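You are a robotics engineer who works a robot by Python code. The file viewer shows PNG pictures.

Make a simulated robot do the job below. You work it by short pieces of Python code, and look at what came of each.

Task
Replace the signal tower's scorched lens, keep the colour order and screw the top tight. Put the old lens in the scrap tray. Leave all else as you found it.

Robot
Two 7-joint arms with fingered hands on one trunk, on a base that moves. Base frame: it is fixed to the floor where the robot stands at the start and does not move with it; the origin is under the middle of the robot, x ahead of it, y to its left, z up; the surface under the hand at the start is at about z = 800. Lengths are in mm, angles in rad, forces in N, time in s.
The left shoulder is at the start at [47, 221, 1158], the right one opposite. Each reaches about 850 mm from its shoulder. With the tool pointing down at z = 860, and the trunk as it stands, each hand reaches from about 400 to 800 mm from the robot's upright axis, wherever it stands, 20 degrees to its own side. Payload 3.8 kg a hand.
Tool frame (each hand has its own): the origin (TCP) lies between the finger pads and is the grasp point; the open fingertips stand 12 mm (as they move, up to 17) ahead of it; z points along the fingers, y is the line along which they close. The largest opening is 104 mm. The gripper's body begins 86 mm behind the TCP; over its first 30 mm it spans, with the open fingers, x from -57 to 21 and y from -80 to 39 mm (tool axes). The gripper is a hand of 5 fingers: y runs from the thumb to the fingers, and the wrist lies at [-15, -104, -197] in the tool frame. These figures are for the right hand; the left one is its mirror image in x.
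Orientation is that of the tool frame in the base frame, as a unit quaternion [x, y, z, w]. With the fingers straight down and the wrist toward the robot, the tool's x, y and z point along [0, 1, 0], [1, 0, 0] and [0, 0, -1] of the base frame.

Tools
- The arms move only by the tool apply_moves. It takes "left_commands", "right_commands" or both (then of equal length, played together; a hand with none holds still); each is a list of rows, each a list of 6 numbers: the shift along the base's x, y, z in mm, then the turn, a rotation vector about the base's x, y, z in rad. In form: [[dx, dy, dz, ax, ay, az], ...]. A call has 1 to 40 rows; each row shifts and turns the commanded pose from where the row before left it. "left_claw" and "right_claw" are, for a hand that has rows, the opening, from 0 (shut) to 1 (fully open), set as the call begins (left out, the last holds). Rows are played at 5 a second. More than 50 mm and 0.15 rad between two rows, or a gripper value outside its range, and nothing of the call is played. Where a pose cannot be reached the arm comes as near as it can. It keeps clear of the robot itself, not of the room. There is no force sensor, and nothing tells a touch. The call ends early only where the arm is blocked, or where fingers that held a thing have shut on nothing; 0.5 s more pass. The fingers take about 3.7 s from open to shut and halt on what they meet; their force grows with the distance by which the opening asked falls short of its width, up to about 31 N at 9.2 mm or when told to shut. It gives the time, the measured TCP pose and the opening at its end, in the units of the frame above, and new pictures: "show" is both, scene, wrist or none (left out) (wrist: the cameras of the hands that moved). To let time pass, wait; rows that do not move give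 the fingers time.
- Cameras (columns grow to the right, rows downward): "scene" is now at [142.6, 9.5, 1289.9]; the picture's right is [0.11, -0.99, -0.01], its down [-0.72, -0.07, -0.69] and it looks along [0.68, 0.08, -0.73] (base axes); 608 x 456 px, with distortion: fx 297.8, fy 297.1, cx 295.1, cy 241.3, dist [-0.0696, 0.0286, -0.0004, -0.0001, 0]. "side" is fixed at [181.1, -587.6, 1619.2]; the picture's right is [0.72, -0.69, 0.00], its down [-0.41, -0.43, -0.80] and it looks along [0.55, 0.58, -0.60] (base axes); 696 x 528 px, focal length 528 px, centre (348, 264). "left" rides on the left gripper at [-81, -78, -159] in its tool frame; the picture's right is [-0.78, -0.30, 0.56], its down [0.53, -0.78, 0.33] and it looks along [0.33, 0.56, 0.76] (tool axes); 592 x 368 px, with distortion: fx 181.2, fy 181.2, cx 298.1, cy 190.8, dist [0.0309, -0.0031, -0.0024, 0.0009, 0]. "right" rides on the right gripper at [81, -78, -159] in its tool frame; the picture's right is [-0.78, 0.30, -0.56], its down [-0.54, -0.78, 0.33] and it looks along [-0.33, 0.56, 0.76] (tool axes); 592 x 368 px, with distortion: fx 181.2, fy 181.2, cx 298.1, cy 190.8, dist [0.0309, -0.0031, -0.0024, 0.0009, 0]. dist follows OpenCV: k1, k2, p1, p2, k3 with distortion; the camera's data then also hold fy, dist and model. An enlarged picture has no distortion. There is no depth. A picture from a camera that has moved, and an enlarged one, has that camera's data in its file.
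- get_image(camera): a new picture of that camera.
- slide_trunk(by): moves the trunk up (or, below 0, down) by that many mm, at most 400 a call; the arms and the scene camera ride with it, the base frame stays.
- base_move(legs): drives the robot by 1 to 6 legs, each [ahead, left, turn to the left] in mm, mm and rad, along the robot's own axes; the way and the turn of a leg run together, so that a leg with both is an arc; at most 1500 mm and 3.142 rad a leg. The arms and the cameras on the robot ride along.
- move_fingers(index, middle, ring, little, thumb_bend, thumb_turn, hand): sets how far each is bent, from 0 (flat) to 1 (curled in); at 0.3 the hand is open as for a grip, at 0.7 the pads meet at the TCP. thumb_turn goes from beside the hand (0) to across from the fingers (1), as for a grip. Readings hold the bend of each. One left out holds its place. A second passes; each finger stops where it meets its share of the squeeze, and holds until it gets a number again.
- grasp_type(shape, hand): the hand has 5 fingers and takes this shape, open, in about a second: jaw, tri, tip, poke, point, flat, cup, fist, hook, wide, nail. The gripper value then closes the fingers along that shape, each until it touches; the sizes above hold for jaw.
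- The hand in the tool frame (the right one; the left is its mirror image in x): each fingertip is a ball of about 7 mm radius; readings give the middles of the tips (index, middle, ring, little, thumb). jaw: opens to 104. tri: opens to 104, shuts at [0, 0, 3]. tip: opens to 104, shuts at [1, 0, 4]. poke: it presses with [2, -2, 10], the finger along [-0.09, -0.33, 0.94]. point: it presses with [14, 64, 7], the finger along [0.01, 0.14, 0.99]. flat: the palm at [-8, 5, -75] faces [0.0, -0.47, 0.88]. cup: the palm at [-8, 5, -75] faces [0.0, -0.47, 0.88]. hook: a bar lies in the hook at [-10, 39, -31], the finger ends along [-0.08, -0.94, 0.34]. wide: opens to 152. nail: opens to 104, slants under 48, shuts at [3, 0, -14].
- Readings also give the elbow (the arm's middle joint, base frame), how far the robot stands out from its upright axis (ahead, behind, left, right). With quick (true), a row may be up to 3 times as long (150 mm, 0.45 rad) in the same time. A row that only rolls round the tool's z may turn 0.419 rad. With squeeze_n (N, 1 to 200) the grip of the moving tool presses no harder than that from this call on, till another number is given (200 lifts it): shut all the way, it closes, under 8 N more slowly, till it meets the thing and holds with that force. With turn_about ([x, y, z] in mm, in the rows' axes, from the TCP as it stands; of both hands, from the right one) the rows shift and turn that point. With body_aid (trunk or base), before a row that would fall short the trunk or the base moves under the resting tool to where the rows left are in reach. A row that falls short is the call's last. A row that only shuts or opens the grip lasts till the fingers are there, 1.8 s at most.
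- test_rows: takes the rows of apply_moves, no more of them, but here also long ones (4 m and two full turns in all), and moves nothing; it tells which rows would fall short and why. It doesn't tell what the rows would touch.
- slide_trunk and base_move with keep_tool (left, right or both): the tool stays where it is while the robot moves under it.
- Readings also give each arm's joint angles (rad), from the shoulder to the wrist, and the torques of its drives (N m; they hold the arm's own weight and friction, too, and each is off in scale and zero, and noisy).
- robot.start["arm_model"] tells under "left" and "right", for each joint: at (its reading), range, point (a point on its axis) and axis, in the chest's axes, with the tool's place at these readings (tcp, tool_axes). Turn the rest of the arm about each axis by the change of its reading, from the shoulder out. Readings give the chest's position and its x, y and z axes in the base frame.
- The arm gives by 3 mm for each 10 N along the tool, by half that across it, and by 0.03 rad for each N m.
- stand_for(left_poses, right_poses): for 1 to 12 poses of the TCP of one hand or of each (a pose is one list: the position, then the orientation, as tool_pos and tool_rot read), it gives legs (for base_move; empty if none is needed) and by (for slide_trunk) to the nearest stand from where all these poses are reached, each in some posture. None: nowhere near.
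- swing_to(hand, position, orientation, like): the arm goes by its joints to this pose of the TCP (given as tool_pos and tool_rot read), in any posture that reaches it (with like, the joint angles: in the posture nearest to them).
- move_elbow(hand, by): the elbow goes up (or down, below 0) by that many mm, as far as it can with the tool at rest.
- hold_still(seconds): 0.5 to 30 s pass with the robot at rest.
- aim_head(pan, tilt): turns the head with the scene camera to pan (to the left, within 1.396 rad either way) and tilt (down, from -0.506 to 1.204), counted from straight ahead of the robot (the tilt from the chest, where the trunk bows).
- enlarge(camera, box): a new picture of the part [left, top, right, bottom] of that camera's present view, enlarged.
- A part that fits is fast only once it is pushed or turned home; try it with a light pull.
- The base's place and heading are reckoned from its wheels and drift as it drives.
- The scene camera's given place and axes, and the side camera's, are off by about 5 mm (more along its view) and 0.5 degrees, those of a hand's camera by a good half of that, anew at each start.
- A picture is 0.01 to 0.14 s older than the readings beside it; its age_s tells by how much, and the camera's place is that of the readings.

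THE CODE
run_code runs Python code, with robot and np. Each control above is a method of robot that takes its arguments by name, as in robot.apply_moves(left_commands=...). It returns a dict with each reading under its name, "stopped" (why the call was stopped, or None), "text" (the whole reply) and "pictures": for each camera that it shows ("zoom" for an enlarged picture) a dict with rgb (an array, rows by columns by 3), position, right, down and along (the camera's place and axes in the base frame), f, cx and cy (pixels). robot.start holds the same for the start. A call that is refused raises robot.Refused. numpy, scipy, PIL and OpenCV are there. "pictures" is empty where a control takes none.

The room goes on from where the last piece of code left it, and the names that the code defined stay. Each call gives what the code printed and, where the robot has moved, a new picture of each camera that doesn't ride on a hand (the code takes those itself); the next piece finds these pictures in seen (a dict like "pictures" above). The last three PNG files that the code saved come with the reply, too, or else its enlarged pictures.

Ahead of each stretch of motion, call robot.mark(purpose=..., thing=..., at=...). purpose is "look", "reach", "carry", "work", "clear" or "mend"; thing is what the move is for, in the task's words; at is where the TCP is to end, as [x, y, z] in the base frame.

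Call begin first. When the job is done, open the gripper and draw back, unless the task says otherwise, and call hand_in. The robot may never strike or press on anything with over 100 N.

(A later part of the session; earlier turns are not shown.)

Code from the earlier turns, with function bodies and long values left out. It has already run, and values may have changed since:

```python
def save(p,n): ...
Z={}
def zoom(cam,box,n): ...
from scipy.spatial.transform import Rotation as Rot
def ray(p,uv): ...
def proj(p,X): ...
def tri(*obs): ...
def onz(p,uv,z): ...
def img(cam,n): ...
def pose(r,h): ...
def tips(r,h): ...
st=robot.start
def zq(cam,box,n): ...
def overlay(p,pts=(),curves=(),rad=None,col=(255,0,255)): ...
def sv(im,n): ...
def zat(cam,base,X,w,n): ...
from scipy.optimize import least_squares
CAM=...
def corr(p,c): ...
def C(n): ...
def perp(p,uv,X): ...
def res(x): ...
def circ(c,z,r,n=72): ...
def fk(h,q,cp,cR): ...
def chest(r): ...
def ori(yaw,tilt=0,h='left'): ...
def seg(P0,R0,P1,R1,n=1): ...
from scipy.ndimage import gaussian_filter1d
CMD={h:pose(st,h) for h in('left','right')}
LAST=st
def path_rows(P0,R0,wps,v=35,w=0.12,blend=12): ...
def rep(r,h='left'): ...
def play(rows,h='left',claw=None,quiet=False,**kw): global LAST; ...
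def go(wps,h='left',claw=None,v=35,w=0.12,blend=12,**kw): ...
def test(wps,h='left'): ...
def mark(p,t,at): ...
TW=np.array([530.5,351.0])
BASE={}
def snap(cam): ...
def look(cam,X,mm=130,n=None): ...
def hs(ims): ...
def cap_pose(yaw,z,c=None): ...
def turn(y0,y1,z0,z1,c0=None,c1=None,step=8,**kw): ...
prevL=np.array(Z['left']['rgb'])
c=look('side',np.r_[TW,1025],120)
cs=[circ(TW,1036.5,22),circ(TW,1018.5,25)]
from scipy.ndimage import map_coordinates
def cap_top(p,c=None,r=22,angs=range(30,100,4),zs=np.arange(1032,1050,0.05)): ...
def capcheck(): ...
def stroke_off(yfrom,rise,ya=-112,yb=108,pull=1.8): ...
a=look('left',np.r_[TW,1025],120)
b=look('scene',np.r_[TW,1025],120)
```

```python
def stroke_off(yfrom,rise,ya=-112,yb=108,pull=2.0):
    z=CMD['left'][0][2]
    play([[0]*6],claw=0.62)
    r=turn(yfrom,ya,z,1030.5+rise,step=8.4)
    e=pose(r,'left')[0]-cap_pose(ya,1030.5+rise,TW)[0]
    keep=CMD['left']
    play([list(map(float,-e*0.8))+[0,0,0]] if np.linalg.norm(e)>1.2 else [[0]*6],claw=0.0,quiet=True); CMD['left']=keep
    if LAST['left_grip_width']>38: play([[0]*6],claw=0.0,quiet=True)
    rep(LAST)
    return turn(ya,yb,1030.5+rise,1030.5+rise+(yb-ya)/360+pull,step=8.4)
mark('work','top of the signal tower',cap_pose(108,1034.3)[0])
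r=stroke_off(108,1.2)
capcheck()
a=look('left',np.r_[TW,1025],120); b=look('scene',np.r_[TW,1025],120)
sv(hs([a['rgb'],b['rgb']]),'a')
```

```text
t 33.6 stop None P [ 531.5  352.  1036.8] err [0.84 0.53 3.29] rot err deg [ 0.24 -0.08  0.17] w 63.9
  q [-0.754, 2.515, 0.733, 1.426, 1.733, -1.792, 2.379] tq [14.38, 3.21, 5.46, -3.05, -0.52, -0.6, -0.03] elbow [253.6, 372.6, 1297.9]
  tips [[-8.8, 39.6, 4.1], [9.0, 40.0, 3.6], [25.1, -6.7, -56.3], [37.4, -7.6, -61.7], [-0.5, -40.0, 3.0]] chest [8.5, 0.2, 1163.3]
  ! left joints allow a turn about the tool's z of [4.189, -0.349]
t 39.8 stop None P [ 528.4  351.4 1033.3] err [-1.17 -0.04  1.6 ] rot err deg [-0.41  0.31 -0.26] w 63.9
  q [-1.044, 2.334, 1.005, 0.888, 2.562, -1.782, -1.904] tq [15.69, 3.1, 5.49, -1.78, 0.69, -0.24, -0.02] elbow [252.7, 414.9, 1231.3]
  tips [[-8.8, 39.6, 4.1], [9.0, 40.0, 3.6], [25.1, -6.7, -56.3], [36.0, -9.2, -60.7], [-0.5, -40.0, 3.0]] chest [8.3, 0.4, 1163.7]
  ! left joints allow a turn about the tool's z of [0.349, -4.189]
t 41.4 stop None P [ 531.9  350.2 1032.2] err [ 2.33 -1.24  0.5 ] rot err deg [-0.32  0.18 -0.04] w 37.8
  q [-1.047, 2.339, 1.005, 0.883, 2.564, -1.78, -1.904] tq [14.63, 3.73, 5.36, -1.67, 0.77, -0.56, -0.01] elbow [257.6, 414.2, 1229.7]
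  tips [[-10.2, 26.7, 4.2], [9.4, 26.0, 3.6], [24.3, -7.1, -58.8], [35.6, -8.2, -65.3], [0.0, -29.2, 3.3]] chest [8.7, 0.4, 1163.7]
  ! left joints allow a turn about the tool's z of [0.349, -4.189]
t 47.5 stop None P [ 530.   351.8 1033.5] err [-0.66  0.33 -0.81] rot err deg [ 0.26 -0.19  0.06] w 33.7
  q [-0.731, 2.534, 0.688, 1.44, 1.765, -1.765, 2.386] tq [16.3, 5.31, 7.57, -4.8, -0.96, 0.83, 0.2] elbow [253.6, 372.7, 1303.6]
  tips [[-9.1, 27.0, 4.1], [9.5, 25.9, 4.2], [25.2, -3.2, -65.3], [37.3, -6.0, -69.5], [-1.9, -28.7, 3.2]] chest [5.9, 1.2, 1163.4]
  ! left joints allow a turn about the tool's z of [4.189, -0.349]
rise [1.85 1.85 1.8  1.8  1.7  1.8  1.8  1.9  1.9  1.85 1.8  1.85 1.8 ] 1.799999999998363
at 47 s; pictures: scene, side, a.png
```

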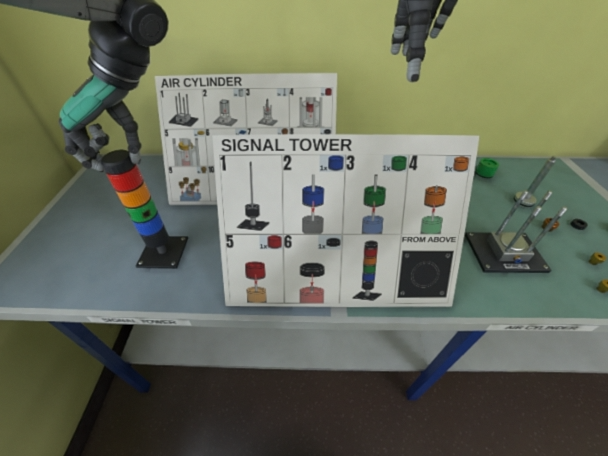

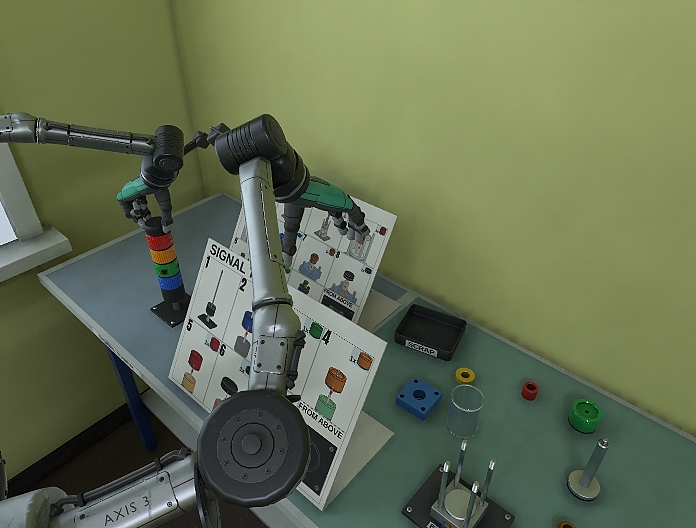

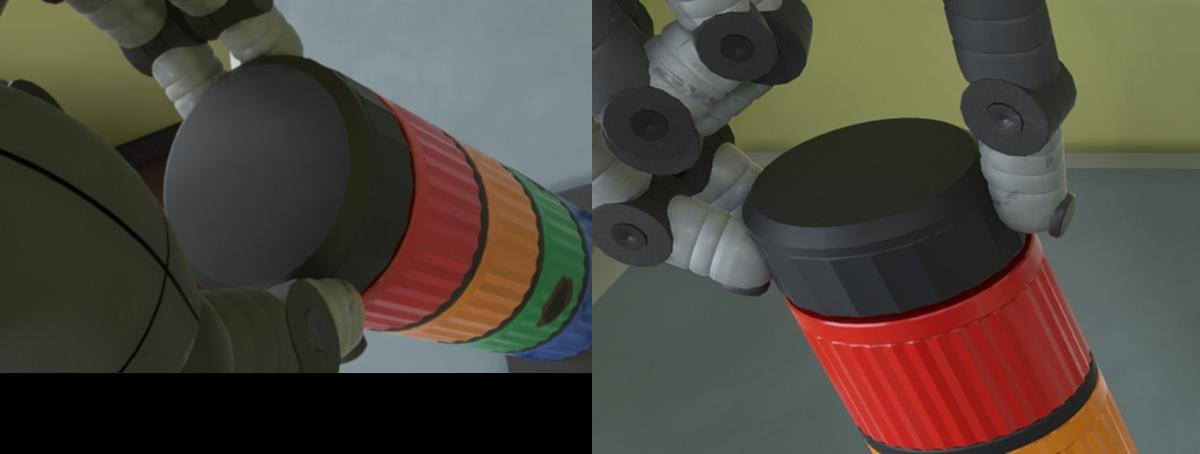

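```python
def sync(h='left'):
    CMD[h]=(pose(LAST,h)[0],CMD[h][1])
def stroke_off(yfrom,rise,ya=-112,yb=108,pull=2.4):
    play([[0]*6],claw=0.62); sync(); z=CMD['left'][0][2]
    r=turn(yfrom,ya,z,1030.8+rise,step=8.4)
    play([[0]*6],claw=0.0)
    return turn(ya,yb,1030.8+rise,1030.8+rise+(yb-ya)/360+pull,step=8.4)
mark('work','top of the signal tower',cap_pose(108,1035.5)[0])
r=stroke_off(108,1.8)
capcheck()
a=look('left',np.r_[TW,1025],120); b=look('scene',np.r_[TW,1025],120)
sv(hs([a['rgb'],b['rgb']]),'a')
```

```text
t 49.2 stop None P [ 532.   350.2 1035.7] err [ 1.34 -1.27  1.39] rot err deg [ 0.13 -0.1  -0.05] w 66.1
  q [-0.733, 2.539, 0.691, 1.428, 1.766, -1.766, 2.379] tq [14.55, 3.22, 5.55, -3.24, -0.53, -0.6, -0.05] elbow [253.1, 372.8, 1303.4]
  tips [[-7.8, 40.0, 3.3], [8.3, 39.3, 3.5], [24.3, -8.1, -57.3], [36.9, -8.0, -62.1], [-0.4, -40.8, 3.2]] chest [8.1, -0.3, 1163.5]
  ! left joints allow a turn about the tool's z of [4.189, -0.349]
t 55.2 stop None P [ 528.6  350.5 1031.7] err [-0.97 -0.94 -0.9 ] rot err deg [-0.27 -0.18 -0.37] w 66.1
  q [-1.03, 2.327, 0.988, 0.908, 2.567, -1.768, -1.908] tq [15.16, 3.6, 5.92, -2.08, 0.66, -0.38, -0.05] elbow [252.6, 420.4, 1230.6]
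  tips [[-7.8, 40.0, 3.3], [8.3, 39.3, 3.5], [25.1, -6.6, -54.5], [35.7, -7.5, -61.7], [-0.4, -40.8, 3.2]] chest [8.0, -0.3, 1164.0]
  ! left joints allow a turn about the tool's z of [0.349, -4.363]
t 57.2 stop None P [ 529.3  353.1 1033.8] err [-0.27  1.66  1.2 ] rot err deg [-0.11  0.02 -0.01] w 36.0
  q [-1.03, 2.327, 0.986, 0.908, 2.566, -1.766, -1.904] tq [15.65, 3.94, 5.76, -1.81, 0.79, -0.18, -0.01] elbow [252.6, 420.4, 1230.6]
  tips [[-9.6, 25.7, 3.9], [8.9, 28.1, 3.7], [24.6, -7.1, -59.9], [35.2, -7.3, -65.9], [0.5, -28.0, 2.6]] chest [8.0, -0.3, 1164.0]
  ! left joints allow a turn about the tool's z of [0.349, -4.363]
t 63.3 stop None P [ 531.6  352.2 1034. ] err [ 0.94  0.73 -1.61] rot err deg [ 0.11  0.02 -0.05] w 36.6
  q [-0.763, 2.513, 0.738, 1.428, 1.73, -1.792, 2.381] tq [15.66, 3.54, 6.4, -2.7, -0.26, -0.49, -0.06] elbow [255.0, 377.1, 1293.6]
  tips [[-8.7, 26.3, 4.0], [8.3, 28.6, 4.2], [25.1, -3.9, -66.3], [36.7, -6.0, -71.3], [-0.4, -28.9, 2.6]] chest [7.9, -0.6, 1163.8]
  ! left joints allow a turn about the tool's z of [4.189, -0.349]
rise [2.45 2.4  2.4  2.4  2.35 2.4  2.45 2.45 2.5  2.5  2.45 2.4  2.45] 2.4499999999977717
at 63 s; pictures: scene, side, a.png
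```

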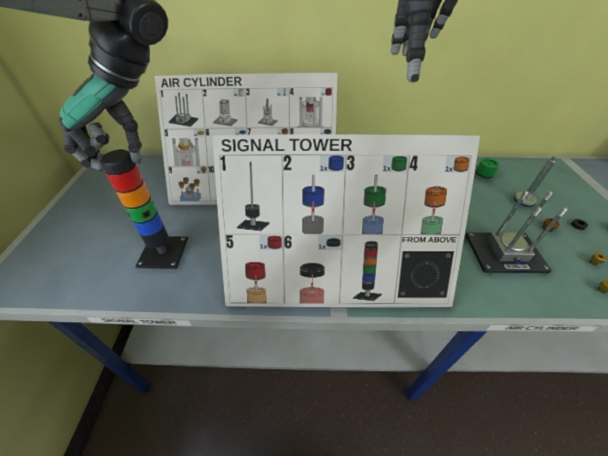

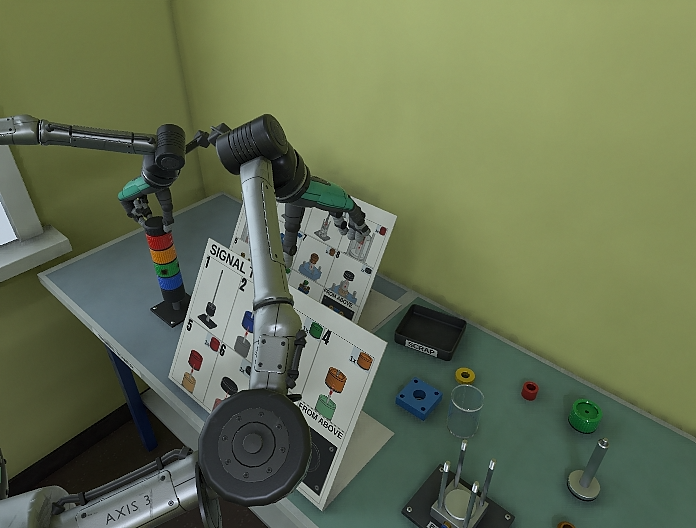

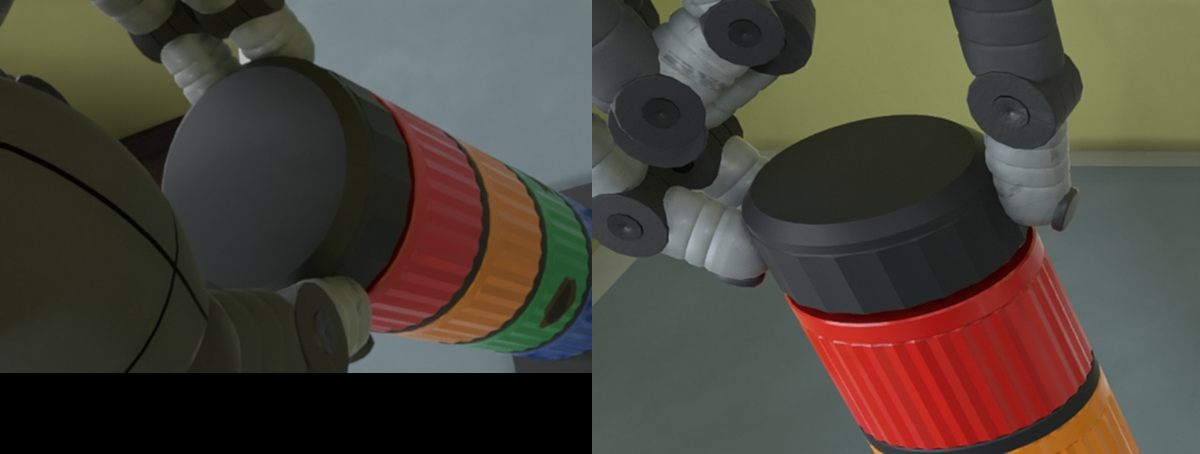

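```python
mark('work','top of the signal tower',cap_pose(108,1036.2)[0])
r=stroke_off(108,2.43)
capcheck()
a=look('left',np.r_[TW,1025],120); b=look('scene',np.r_[TW,1025],120)
sv(hs([a['rgb'],b['rgb']]),'a')
```

```text
t 65.0 stop None P [ 530.4  353.1 1034.1] err [-0.26  1.63 -1.51] rot err deg [ 0.    0.   -0.05] w 65.7
  q [-0.759, 2.51, 0.738, 1.431, 1.73, -1.792, 2.381] tq [14.47, 3.62, 5.79, -3.22, -0.5, -0.6, -0.05] elbow [253.6, 377.0, 1297.4]
  tips [[-7.8, 38.7, 3.5], [9.2, 40.1, 4.1], [24.7, -6.5, -55.8], [36.1, -8.2, -62.1], [0.0, -41.0, 2.8]] chest [7.0, 0.1, 1163.2]
  ! left joints allow a turn about the tool's z of [4.189, -0.349]
t 71.2 stop None P [ 529.4  349.  1035.5] err [-0.17 -2.44  2.27] rot err deg [ 0.25  0.07 -0.01] w 65.7
  q [-1.035, 2.332, 1.007, 0.901, 2.555, -1.775, -1.892] tq [14.66, 3.96, 6.26, -1.92, 0.84, -0.3, -0.06] elbow [254.1, 413.7, 1231.6]
  tips [[-7.8, 38.7, 3.5], [9.2, 40.1, 4.1], [24.3, -7.0, -55.3], [37.2, -7.5, -62.4], [0.0, -41.0, 2.8]] chest [6.9, 0.2, 1163.3]
  ! left joints allow a turn about the tool's z of [0.349, -4.189]
t 73.2 stop None P [ 528.4  350.1 1034.6] err [-1.17 -1.34  1.37] rot err deg [ 0.13  0.09 -0.01] w 34.7
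  q [-1.033, 2.328, 1.007, 0.904, 2.555, -1.775, -1.892] tq [15.46, 3.24, 5.88, -1.96, 0.49, -0.13, -0.08] elbow [255.9, 415.6, 1228.6]
  tips [[-8.9, 25.2, 4.0], [9.3, 25.0, 4.2], [24.4, -6.5, -59.7], [34.6, -8.0, -65.8], [0.5, -31.5, 2.8]] chest [6.8, -0.0, 1163.3]
  ! left joints allow a turn about the tool's z of [0.349, -4.189]
t 79.2 stop None P [ 528.7  352.9 1036.1] err [-1.96  1.43 -0.14] rot err deg [ 0.64 -0.36 -0.05] w 32.0
  q [-0.735, 2.524, 0.709, 1.44, 1.744, -1.782, 2.386] tq [16.85, 4.98, 7.65, -4.67, -0.88, 0.39, 0.12] elbow [251.8, 375.7, 1302.5]
  tips [[-10.1, 24.2, 4.5], [7.2, 24.5, 4.4], [24.9, -3.6, -66.3], [37.3, -6.2, -71.3], [-0.9, -31.1, 3.0]] chest [7.2, -0.1, 1161.8]
  ! left joints allow a turn about the tool's z of [4.189, -0.349]
rise [3.1  3.   3.05 3.   3.   3.1  3.05 3.05 3.1  3.1  3.1  3.1  3.05] 3.049999999997226
at 79 s; pictures: scene, side, a.png
```

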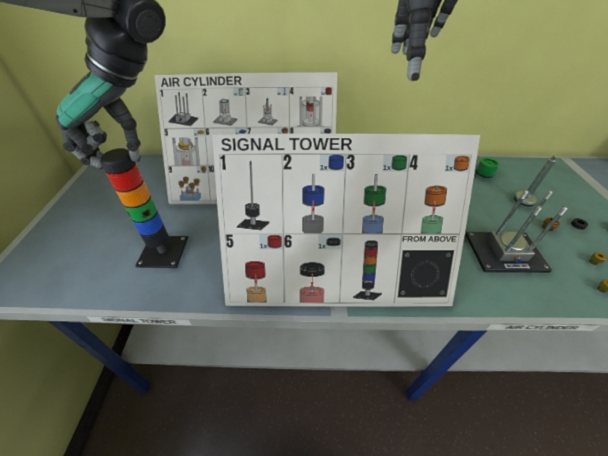

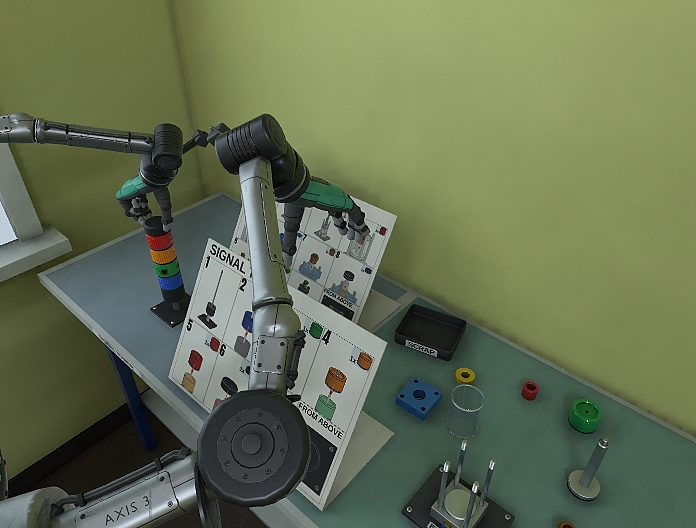

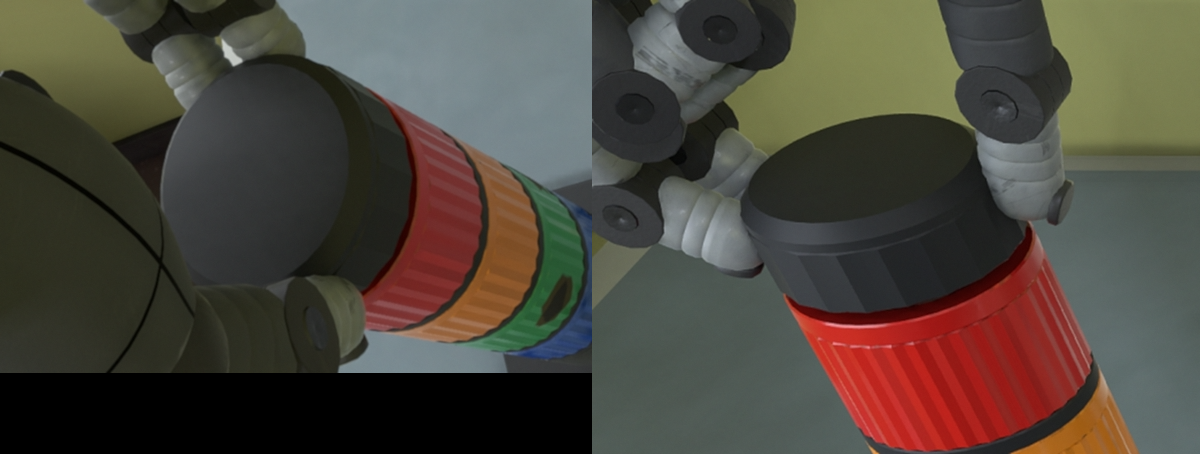

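```python
mark('work','top of the signal tower',cap_pose(108,1038.7)[0])
r=play([[0,0,2.5,0,0,0]])
capcheck()
p=robot.get_image(camera='left')['pictures']['left']; P,R=pose(LAST,'left'); print(R.inv().apply(p['position']-P), pose(st,'left')[1].inv().apply(Z['l0']['position']-pose(st,'left')[0]))
```

```text
t 79.6 stop None P [ 528.8  353.  1036.3] err [-1.86  1.53 -2.44] rot err deg [ 0.62 -0.25 -0.05] w 32.6
  q [-0.733, 2.522, 0.709, 1.44, 1.745, -1.784, 2.384] tq [18.66, 4.4, 8.18, -4.84, -1.43, -0.02, 0.19] elbow [251.8, 375.7, 1302.5]
  tips [[-10.1, 24.2, 4.5], [7.8, 25.1, 4.0], [24.9, -3.6, -66.3], [37.3, -6.2, -71.3], [-1.3, -31.2, 2.8]] chest [8.4, 0.8, 1161.9]
  ! left joints allow a turn about the tool's z of [4.189, -0.349]
rise [3.15 3.   3.05 3.   3.   3.05 3.15 3.05 3.1  3.1  3.15 3.1  3.05] 3.049999999997226
[ -82.03  -78.76 -161.1 ] [ -80.96  -78.24 -160.3 ]
at 80 s; pictures: scene, side, 121_zoom.png
```

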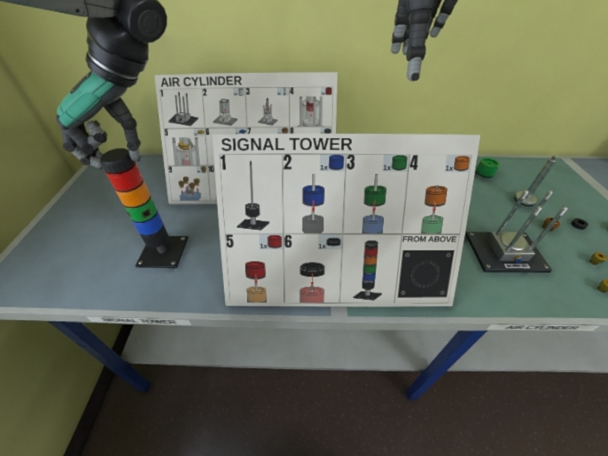

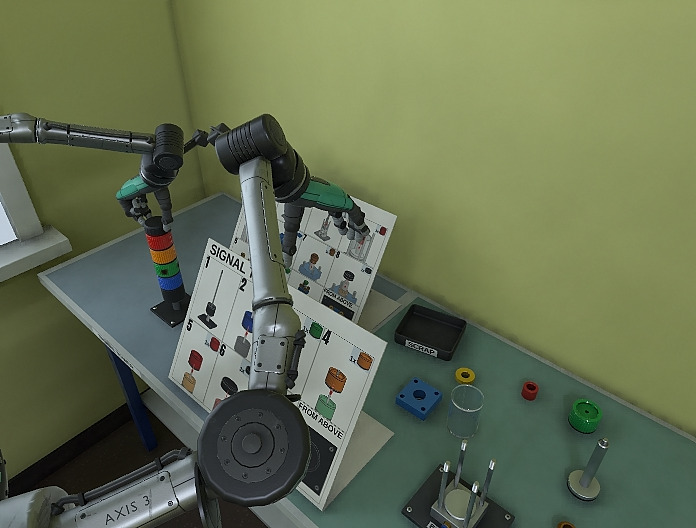

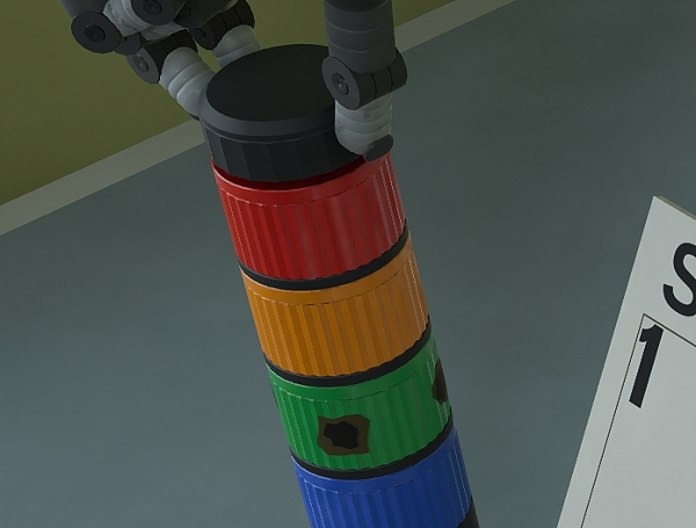

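```python
def caprise():
    zq('side',[115,210,215,285],'side'); CAM['side']='side'
    d=cap_top(C('side'),angs=range(55,105,4))-cap_top(C('d1'),angs=range(55,105,4)); return float(np.median(d))
ERRS=[]
def stroke_off(yfrom,rise,ya=-112,yb=108,pull=3.0):
    play([[0]*6],claw=0.62,quiet=True); e1=pose(LAST,'left')[0]-CMD['left'][0]; z=CMD['left'][0][2]
    r=turn(yfrom,ya,z,1030.3+rise,step=8.4,quiet=True); e2=pose(LAST,'left')[0]-CMD['left'][0]
    assert not r['stopped']
    print('free errs',e1,e2); ERRS.extend([e1,e2])
    play([[0]*6],claw=0.0,quiet=True)
    return turn(ya,yb,1030.3+rise,1030.3+rise+(yb-ya)/360+pull,step=8.4)
rise=3.05
for i in range(2):
    mark('work','top of the signal tower',cap_pose(108,1034+rise)[0])
    r=stroke_off(108,rise); nr=caprise(); print('RISE',nr)
    d=nr-rise; rise=nr
    if r['stopped'] or abs(d-0.61)>0.15: break
a=look('left',np.r_[TW,1025],120); b=look('scene',np.r_[TW,1025],120)
sv(hs([a['rgb'],b['rgb']]),'a')
```

```text
free errs [ 0.64 -1.67  1.16] [ 0.63 -0.84  1.95]
t 95.7 stop None P [ 528.7  352.  1036.1] err [-1.96  0.53 -0.86] rot err deg [ 0.11  0.02 -0.05] w 34.6
  q [-0.756, 2.508, 0.744, 1.435, 1.728, -1.799, 2.384] tq [15.95, 4.81, 7.8, -3.48, -0.55, 0.33, 0.1] elbow [253.0, 379.7, 1298.1]
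  tips [[-7.4, 27.1, 3.9], [8.8, 25.7, 3.7], [24.8, -3.7, -66.0], [37.3, -4.7, -71.0], [-0.9, -29.1, 3.5]] chest [7.5, 1.6, 1163.5]
  ! left joints allow a turn about the tool's z of [4.189, -0.349]
RISE 3.699999999996635
free errs [ 0.74 -1.37  0.74] [ 1.13 -2.14  2.2 ]
t 111.5 stop None P [ 529.2  352.1 1037.9] err [-1.46  0.63  0.29] rot err deg [ 0.28 -0.3   0.06] w 34.7
  q [-0.744, 2.52, 0.723, 1.433, 1.744, -1.789, 2.382] tq [15.84, 3.91, 6.76, -3.91, -0.68, 0.46, 0.1] elbow [249.2, 377.5, 1302.0]
  tips [[-10.4, 25.8, 3.7], [8.2, 25.5, 4.0], [25.0, -4.1, -65.5], [37.1, -6.3, -71.0], [-2.5, -29.6, 3.8]] chest [7.5, 1.9, 1162.7]
  ! left joints allow a turn about the tool's z of [4.189, -0.349]
RISE 4.849999999995589
at 111 s; pictures: scene, side, a.png
```

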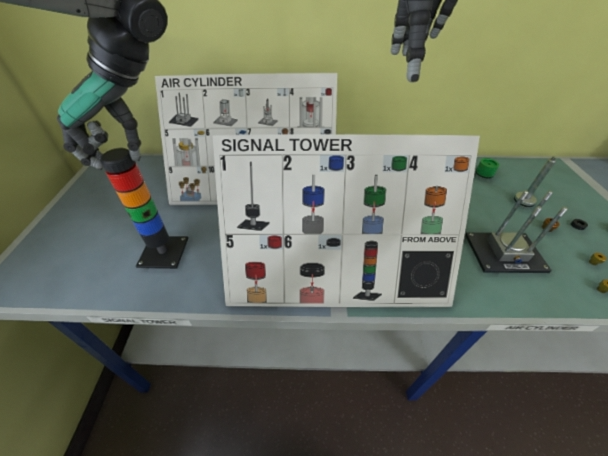

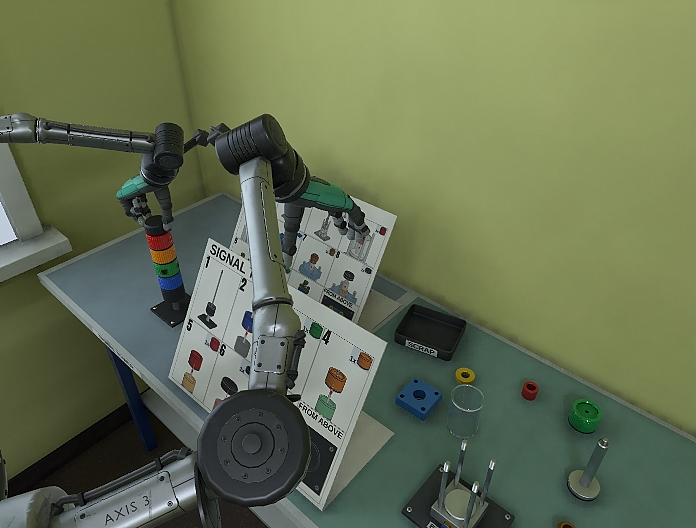

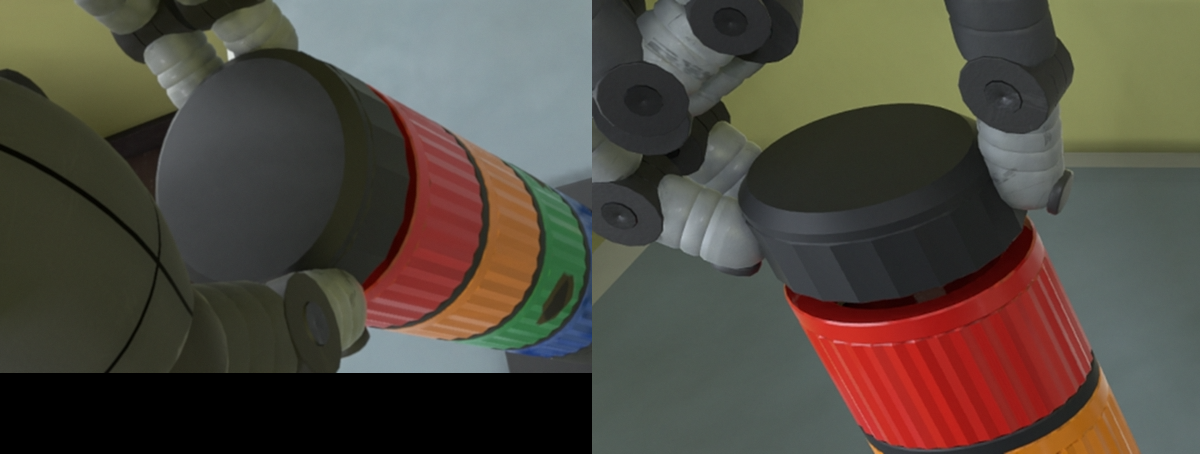

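```python
CAPXY=np.array([440.,470.])
mark('carry','top of the signal tower',np.r_[CAPXY,812])
P,R=CMD['left']
r=go([(P+[0,0,30],R)],v=12)
for c,n in(('scene','a'),('side','b'),('left','c')):
    p=look(c,np.r_[TW,1030],130); save(p,n+'.png')
```

```text
t 112.8 stop None P [ 530.8  349.6 1067.1] err [ 0.14 -1.87 -0.51] rot err deg [ 0.02 -0.11  0.17] w 36.1
  q [-0.702, 2.529, 0.733, 1.405, 1.761, -1.834, 2.34] tq [14.2, 4.35, 5.7, -3.52, -0.48, -0.63, -0.09] elbow [246.3, 374.8, 1311.0]
  tips [[-9.1, 26.2, 3.9], [8.7, 24.8, 4.2], [25.0, -4.1, -65.5], [36.7, -4.9, -70.7], [-2.4, -29.8, 3.4]] chest [8.0, -0.9, 1164.2]
  ! left joints allow a turn about the tool's z of [4.189, -0.349]
at 113 s; pictures: scene, side, a.png, b.png, c.png
```

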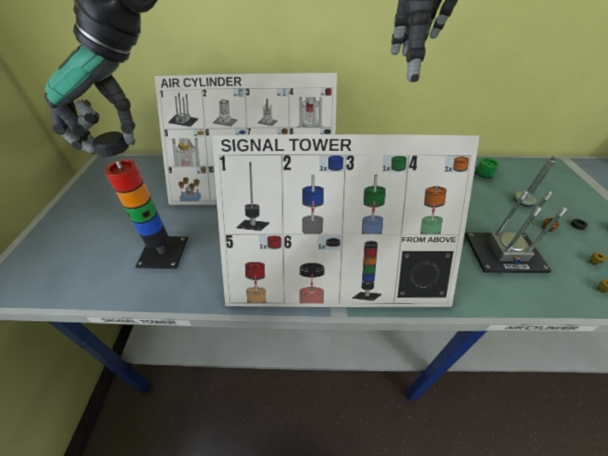

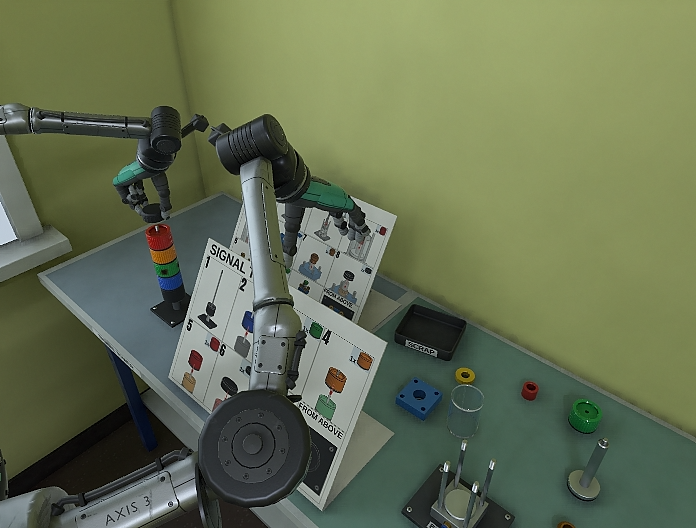

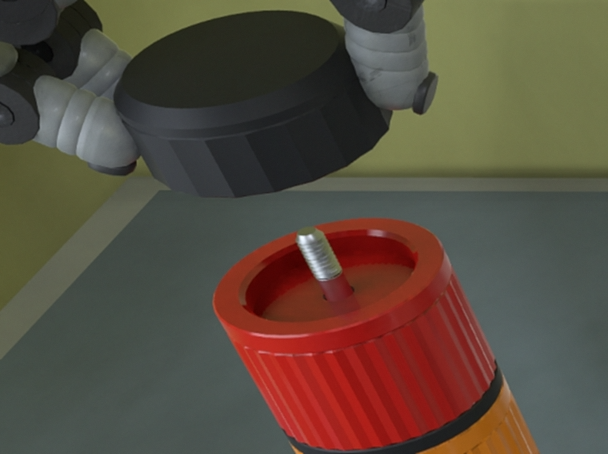

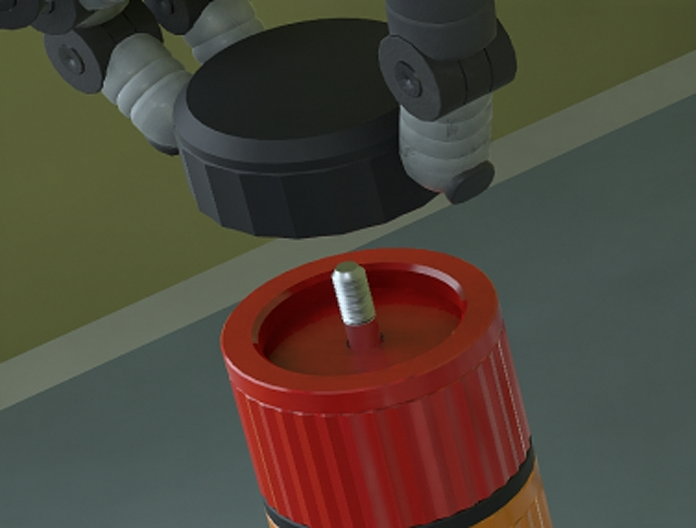

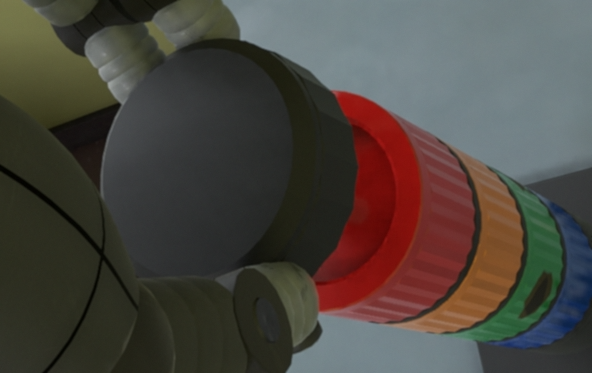

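```python
ROD,e=tri((C('scene'),(307,231)),(C('side'),(347,266))); print('rod tip',ROD,e)
def axis_of(x): return Rot.from_rotvec([x[3],x[4],0])
def ring(x,h,r,n=360):
    t=np.linspace(0,2*np.pi,n); return x[:3]+axis_of(x).apply(np.stack([r*np.cos(t),r*np.sin(t),np.full(n,h)],1))
def fitrings(obs,x0,shift=0.8):
    # obs: list of (pic,[(h,r,[uv...]),...]); a small image shift per picture is allowed
    def f(x):
        out=[]
        for i,(p,rs) in enumerate(obs):
            sh=x[5+2*i]*p['right']+x[6+2*i]*p['down']; sc=((x[:3]-p['position'])@p['along'])/p['f']
            for h,r,uvs in rs:
                U=proj(p,ring(x,h,r)+sh); Tn=np.gradient(U,axis=0); Nn=np.stack([Tn[:,1],-Tn[:,0]],1); Nn/=np.linalg.norm(Nn,axis=1)[:,None]
                for uv in uvs:
                    k=np.argmin(((U-uv)**2).sum(1)); out.append((uv-U[k])@Nn[k]*sc/0.25)
            out+=list(x[5+2*i:7+2*i]/(0.2 if abs(p['position'][2]-1619)<5 else shift))
        return np.array(out)
    s=least_squares(f,np.r_[x0,np.zeros(2*len(obs))],loss='soft_l1',x_scale=[1,1,1,.03,.03]+[1]*(2*len(obs)),diff_step=None)
    x=s.x; print('fit',x[:3],'axis',axis_of(x).apply([0,0,1]).round(3).tolist(),'tilt deg',np.degrees(x[3:5]),'shifts',x[5:],'rms mm',round(0.25*np.sqrt(np.mean(s.fun**2)),2)); return x
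def showfit(obs,x,rings,n):
    ims=[]
    for i,(p,rs) in enumerate(obs):
        sh=x[5+2*i]*p['right']+x[6+2*i]*p['down']; ims.append(overlay(p,[],[ring(x,h,r)+sh for h,r in rings]))
    sv(hs(ims),n)
obs=[(C('scene'),[(0,22,[(160,106),(200,107),(260,93),(320,60),(338,33),(280,11),(200,24)]),(-18,24.9,[(170,190),(232,197),(275,191),(345,167),(385,137)])]),
(C('side'),[(0,22,[(186,102),(220,133),(270,139),(330,128),(330,18),(270,28)]),(-18,24.9,[(222,229),(297,239),(342,235),(385,225),(420,209)])]),
(C('left'),[(0,22,[(104,190),(125,108),(215,48),(270,85),(293,160),(270,230)]),(-18,24.9,[(356,160),(355,200),(337,242),(345,120)])])]
x=fitrings(obs,np.r_[TW,1072,0,0]); showfit(obs,x,[(0,22),(-18,25)],'a'); print(CMD['left'][0])
```

```text
rod tip [ 530.08  350.83 1029.8 ] [0.0, 0.0]
fit [ 531.11  348.14 1070.83] axis [-0.005, 0.004, 1.0] tilt deg [-0.21 -0.28] shifts [-0.71 -0.08  0.11  0.01 -0.56 -0.08] rms mm 0.61
[ 530.66  351.47 1067.61]
at 113 s; pictures: a.png
```

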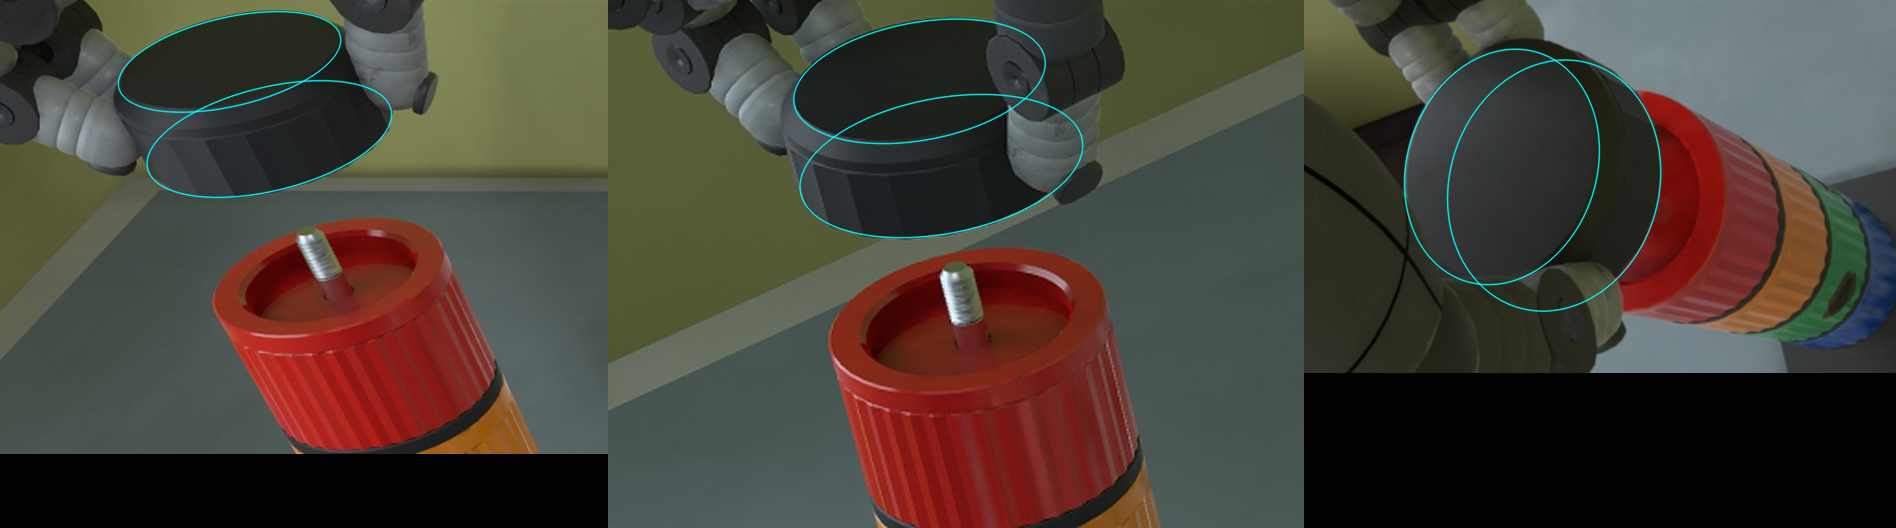

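```python
CMD['left']=(CMD['left'][0]+[0.65,-1.6,1.1],CMD['left'][1])
TW=np.array([530.3,350.9])
wps=[([455,465,1060],ori(45)),(np.r_[CAPXY,950],ori(10)),(np.r_[CAPXY,822],ori(10))]
test(wps)
mark('carry','top of the signal tower',np.r_[CAPXY,815])
r=go(wps,blend=25)
for c,n in(('scene','a'),('side','b'),('left','c')):
    p=look(c,np.r_[CAPXY,815],130); save(p,n+'.png')
```

```text
every row is in reach
t 117.6 stop None P [440.2 470.2 820.4] err [ 0.2  0.2 -1.6] rot err deg [-0.16 -0.01 -0.02] w 35.7
  q [-0.302, 0.955, 0.4, 1.929, 0.843, -1.04, 0.288] tq [5.76, 10.06, 7.33, 4.65, -0.14, 0.73, 0.03] elbow [6.8, 466.8, 1002.5]
  tips [[-9.7, 25.2, 4.1], [9.4, 25.8, 4.2], [25.0, -4.1, -65.5], [36.7, -4.9, -70.7], [-1.2, -31.8, 3.2]] chest [7.3, 0.8, 1163.9]
  ! left joints allow a turn about the tool's z of [3.142, -1.571]
at 118 s; pictures: scene, side, a.png, b.png, c.png
```

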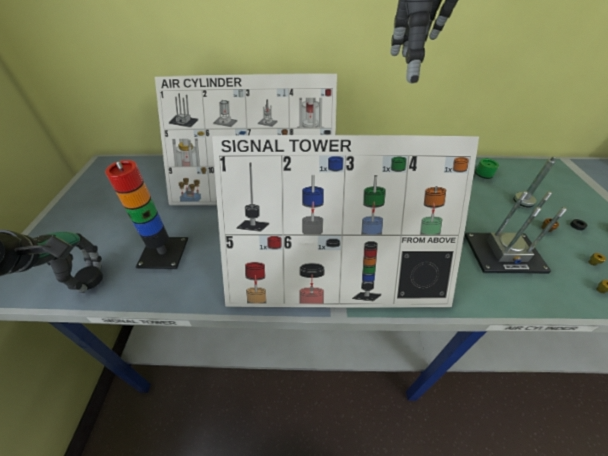

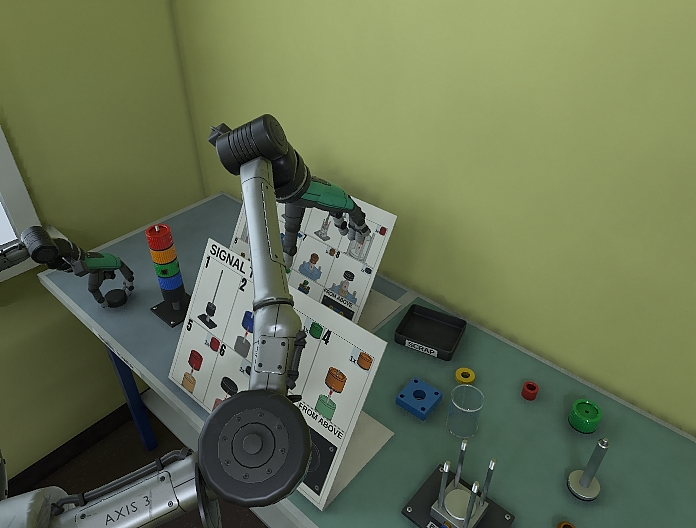

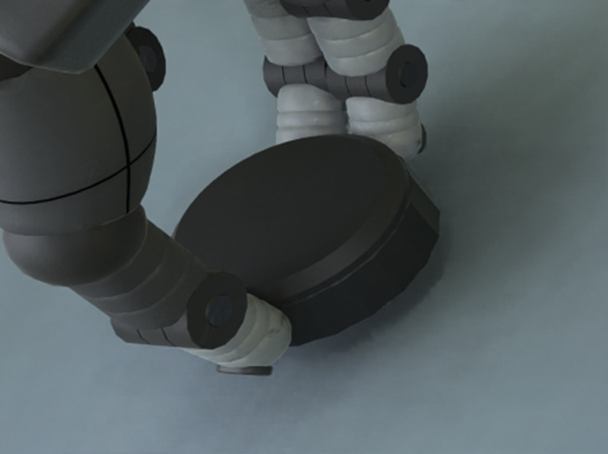

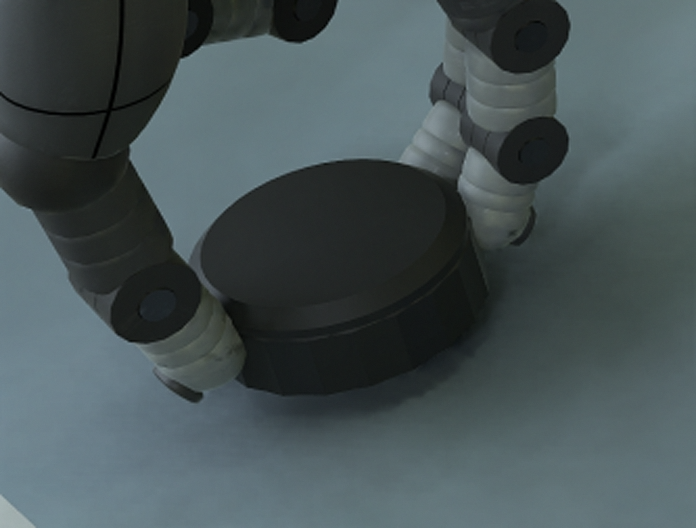

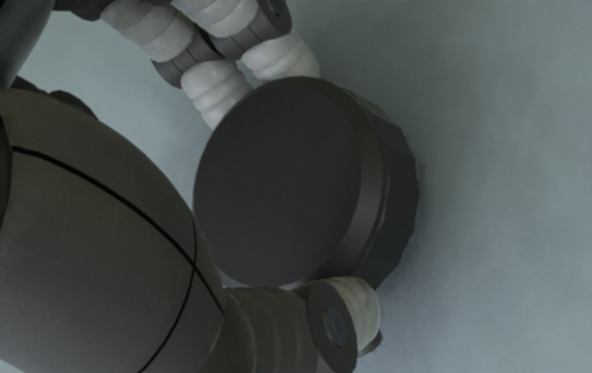

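```python
GC=np.array([0,-1,3.5])
def lens_pose(xy,z,yaw,tilt=30):
    R=ori(yaw,tilt); return np.r_[xy,z]-R.apply(GC),R
def eu(yaw): return np.array([-np.sin(np.radians(yaw)),np.cos(np.radians(yaw))])
r=go([(np.r_[CAPXY,815],ori(10))],v=5)
mark('clear','top of the signal tower',np.r_[CAPXY,870])
r=play([[0]*6],claw=0.66)
Y=25
wps=[(np.r_[CAPXY,880],ori(10)),lens_pose(TW+75*eu(Y),972,Y),lens_pose(TW,968,Y)]
STK=np.array([535.,530.])
test(wps+[lens_pose(TW,1075,Y),lens_pose(STK,1060,Y),lens_pose(STK,825,Y)])
mark('reach','orange and red lenses',wps[-1][0])
r=go(wps,claw=0.78,v=30,blend=15)
for c,n in(('scene','a'),('side','b'),('left','c')):
    p=look(c,np.r_[TW,985],170); sv(overlay(p,tips(LAST,'left')[[0,1,4]],[circ(TW,982.5,25),circ(TW,946.5,25)]),n)
```

```text
t 118.6 stop None P [442.1 470.  815.1] err [2.1 0.  0.1] rot err deg [-0.16 -0.01 -0.02] w 35.7
  q [-0.295, 0.953, 0.384, 1.913, 0.84, -1.026, 0.284] tq [5.94, 10.1, 7.36, 4.4, -0.23, 0.79, -0.04] elbow [4.4, 466.1, 1003.6]
  tips [[-9.7, 25.2, 4.1], [9.4, 25.8, 4.2], [25.0, -4.1, -65.5], [36.7, -4.9, -70.7], [-1.2, -31.8, 3.2]] chest [7.3, 0.8, 1163.8]
  ! left joints allow a turn about the tool's z of [3.142, -1.571]
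t 120.4 stop None P [442.2 470.2 814.7] err [ 2.2  0.2 -0.3] rot err deg [-0.16 -0.01 -0.02] w 70.1
  q [-0.293, 0.953, 0.382, 1.911, 0.838, -1.025, 0.284] tq [5.08, 10.59, 7.34, 4.63, -0.16, 0.78, -0.02] elbow [4.4, 466.1, 1003.6]
  tips [[-8.8, 41.1, 4.2], [9.7, 41.7, 3.8], [26.2, -6.2, -56.3], [36.4, -8.3, -62.1], [0.0, -43.7, 3.4]] chest [7.3, 0.8, 1163.9]
  ! left joints allow a turn about the tool's z of [3.142, -1.571]
every row is in reach
t 123.3 stop None P [529.8 354.7 969.2] err [-0.67  1.79 -1.83] rot err deg [ 0.04 -0.01 -0.14] w 82.2
  q [0.199, 1.044, 0.154, 1.977, 1.028, -1.166, 0.913] tq [8.79, 9.8, 7.02, 3.17, -0.21, 0.97, -0.06] elbow [88.8, 477.4, 1016.9]
  tips [[-8.9, 46.8, 4.4], [8.8, 47.2, 4.4], [25.2, -6.7, -54.2], [36.4, -8.3, -62.1], [0.0, -49.7, 2.7]] chest [7.3, 0.8, 1163.7]
  ! left joints allow a turn about the tool's z of [3.316, -2.443]
at 123 s; pictures: scene, side, a.png, b.png, c.png
```

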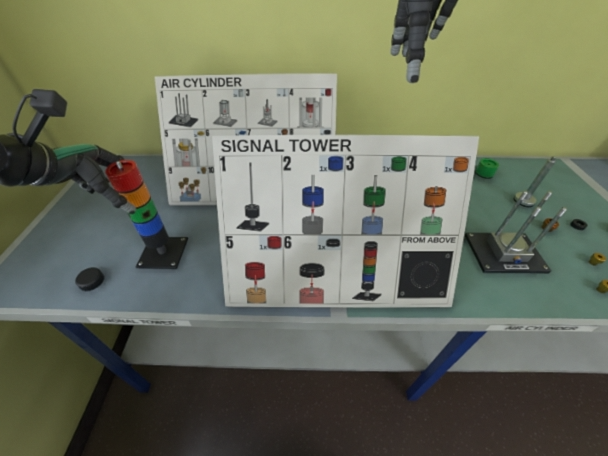

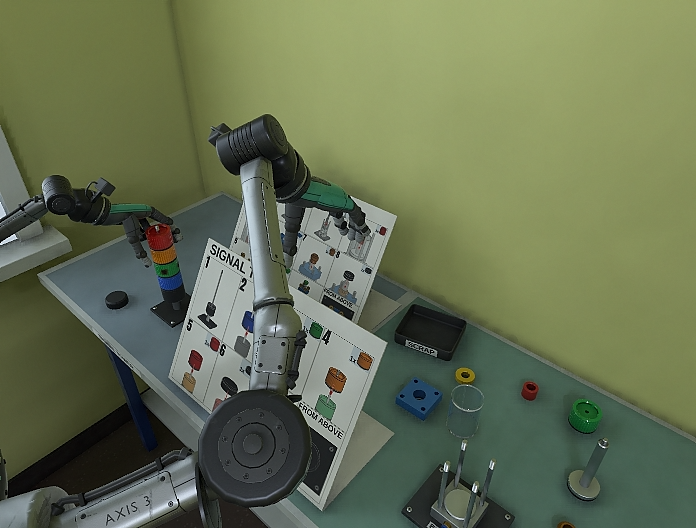

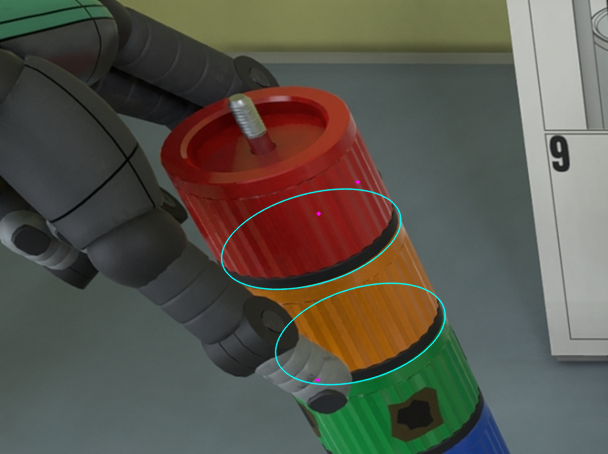

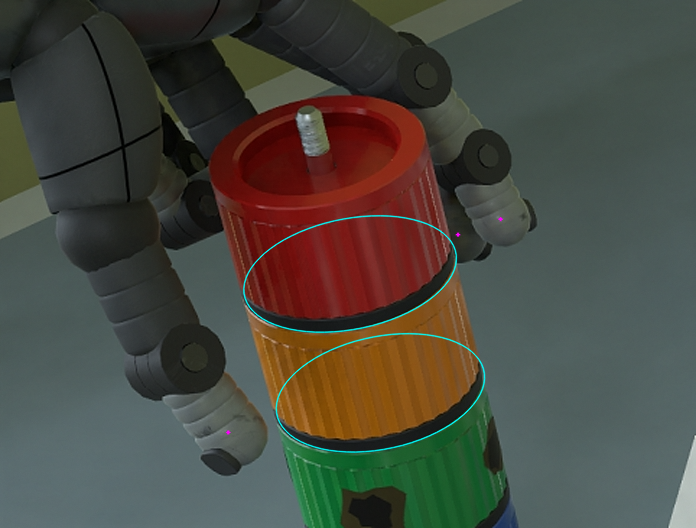

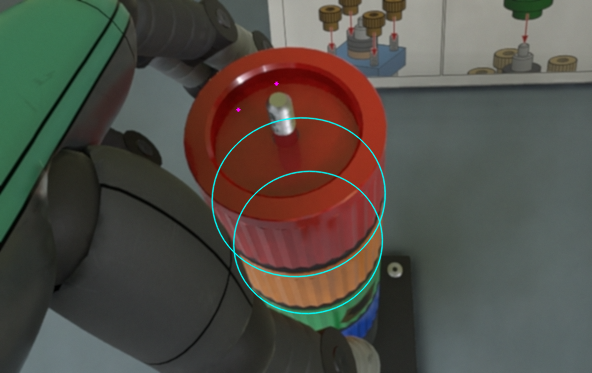

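```python
r=play([[0]*6],claw=0.0,squeeze_n=20)
if r['left_grip_width']>44: r=play([[0]*6]*2,claw=0.0)
mark('carry','orange and red lenses',lens_pose(STK,825,Y)[0])
r=go([lens_pose(TW,983,Y)],v=8)
for c,n in(('scene','a'),('side','b'),('left','c')):
    p=look(c,np.r_[TW,985],170); sv(overlay(p,[],[circ(TW,982.5+15,25),circ(TW,946.5+15,25)]),n)
```

```text
t 125.9 stop None P [530.2 354.6 968.9] err [-0.27  1.69 -2.13] rot err deg [-0.05 -0.09 -0.03] w 38.3
  q [0.199, 1.044, 0.154, 1.976, 1.028, -1.166, 0.911] tq [8.87, 10.42, 7.17, 3.44, -0.1, 0.87, -0.1] elbow [88.8, 477.4, 1016.9]
  tips [[-9.4, 26.5, 3.6], [9.3, 24.8, 3.8], [23.3, -6.9, -61.9], [36.1, -8.2, -67.3], [0.2, -30.8, 2.5]] chest [7.4, 0.7, 1163.7]
  ! left joints allow a turn about the tool's z of [3.316, -2.443]
t 127.0 stop None P [530.3 352.9 983.6] err [-0.17 -0.01 -2.43] rot err deg [0.18 0.07 0.03] w 38.1
  q [0.239, 1.059, 0.147, 1.979, 1.047, -1.196, 0.923] tq [9.65, 10.39, 6.87, 4.61, 0.1, 1.09, 0.07] elbow [89.6, 476.1, 1025.3]
  tips [[-9.4, 26.5, 3.6], [8.5, 25.8, 3.2], [24.9, -4.6, -64.6], [37.3, -5.9, -70.5], [1.1, -30.9, 2.9]] chest [7.4, 1.0, 1163.7]
  ! left joints allow a turn about the tool's z of [3.316, -2.443]
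at 127 s; pictures: scene, side, a.png, b.png, c.png
```

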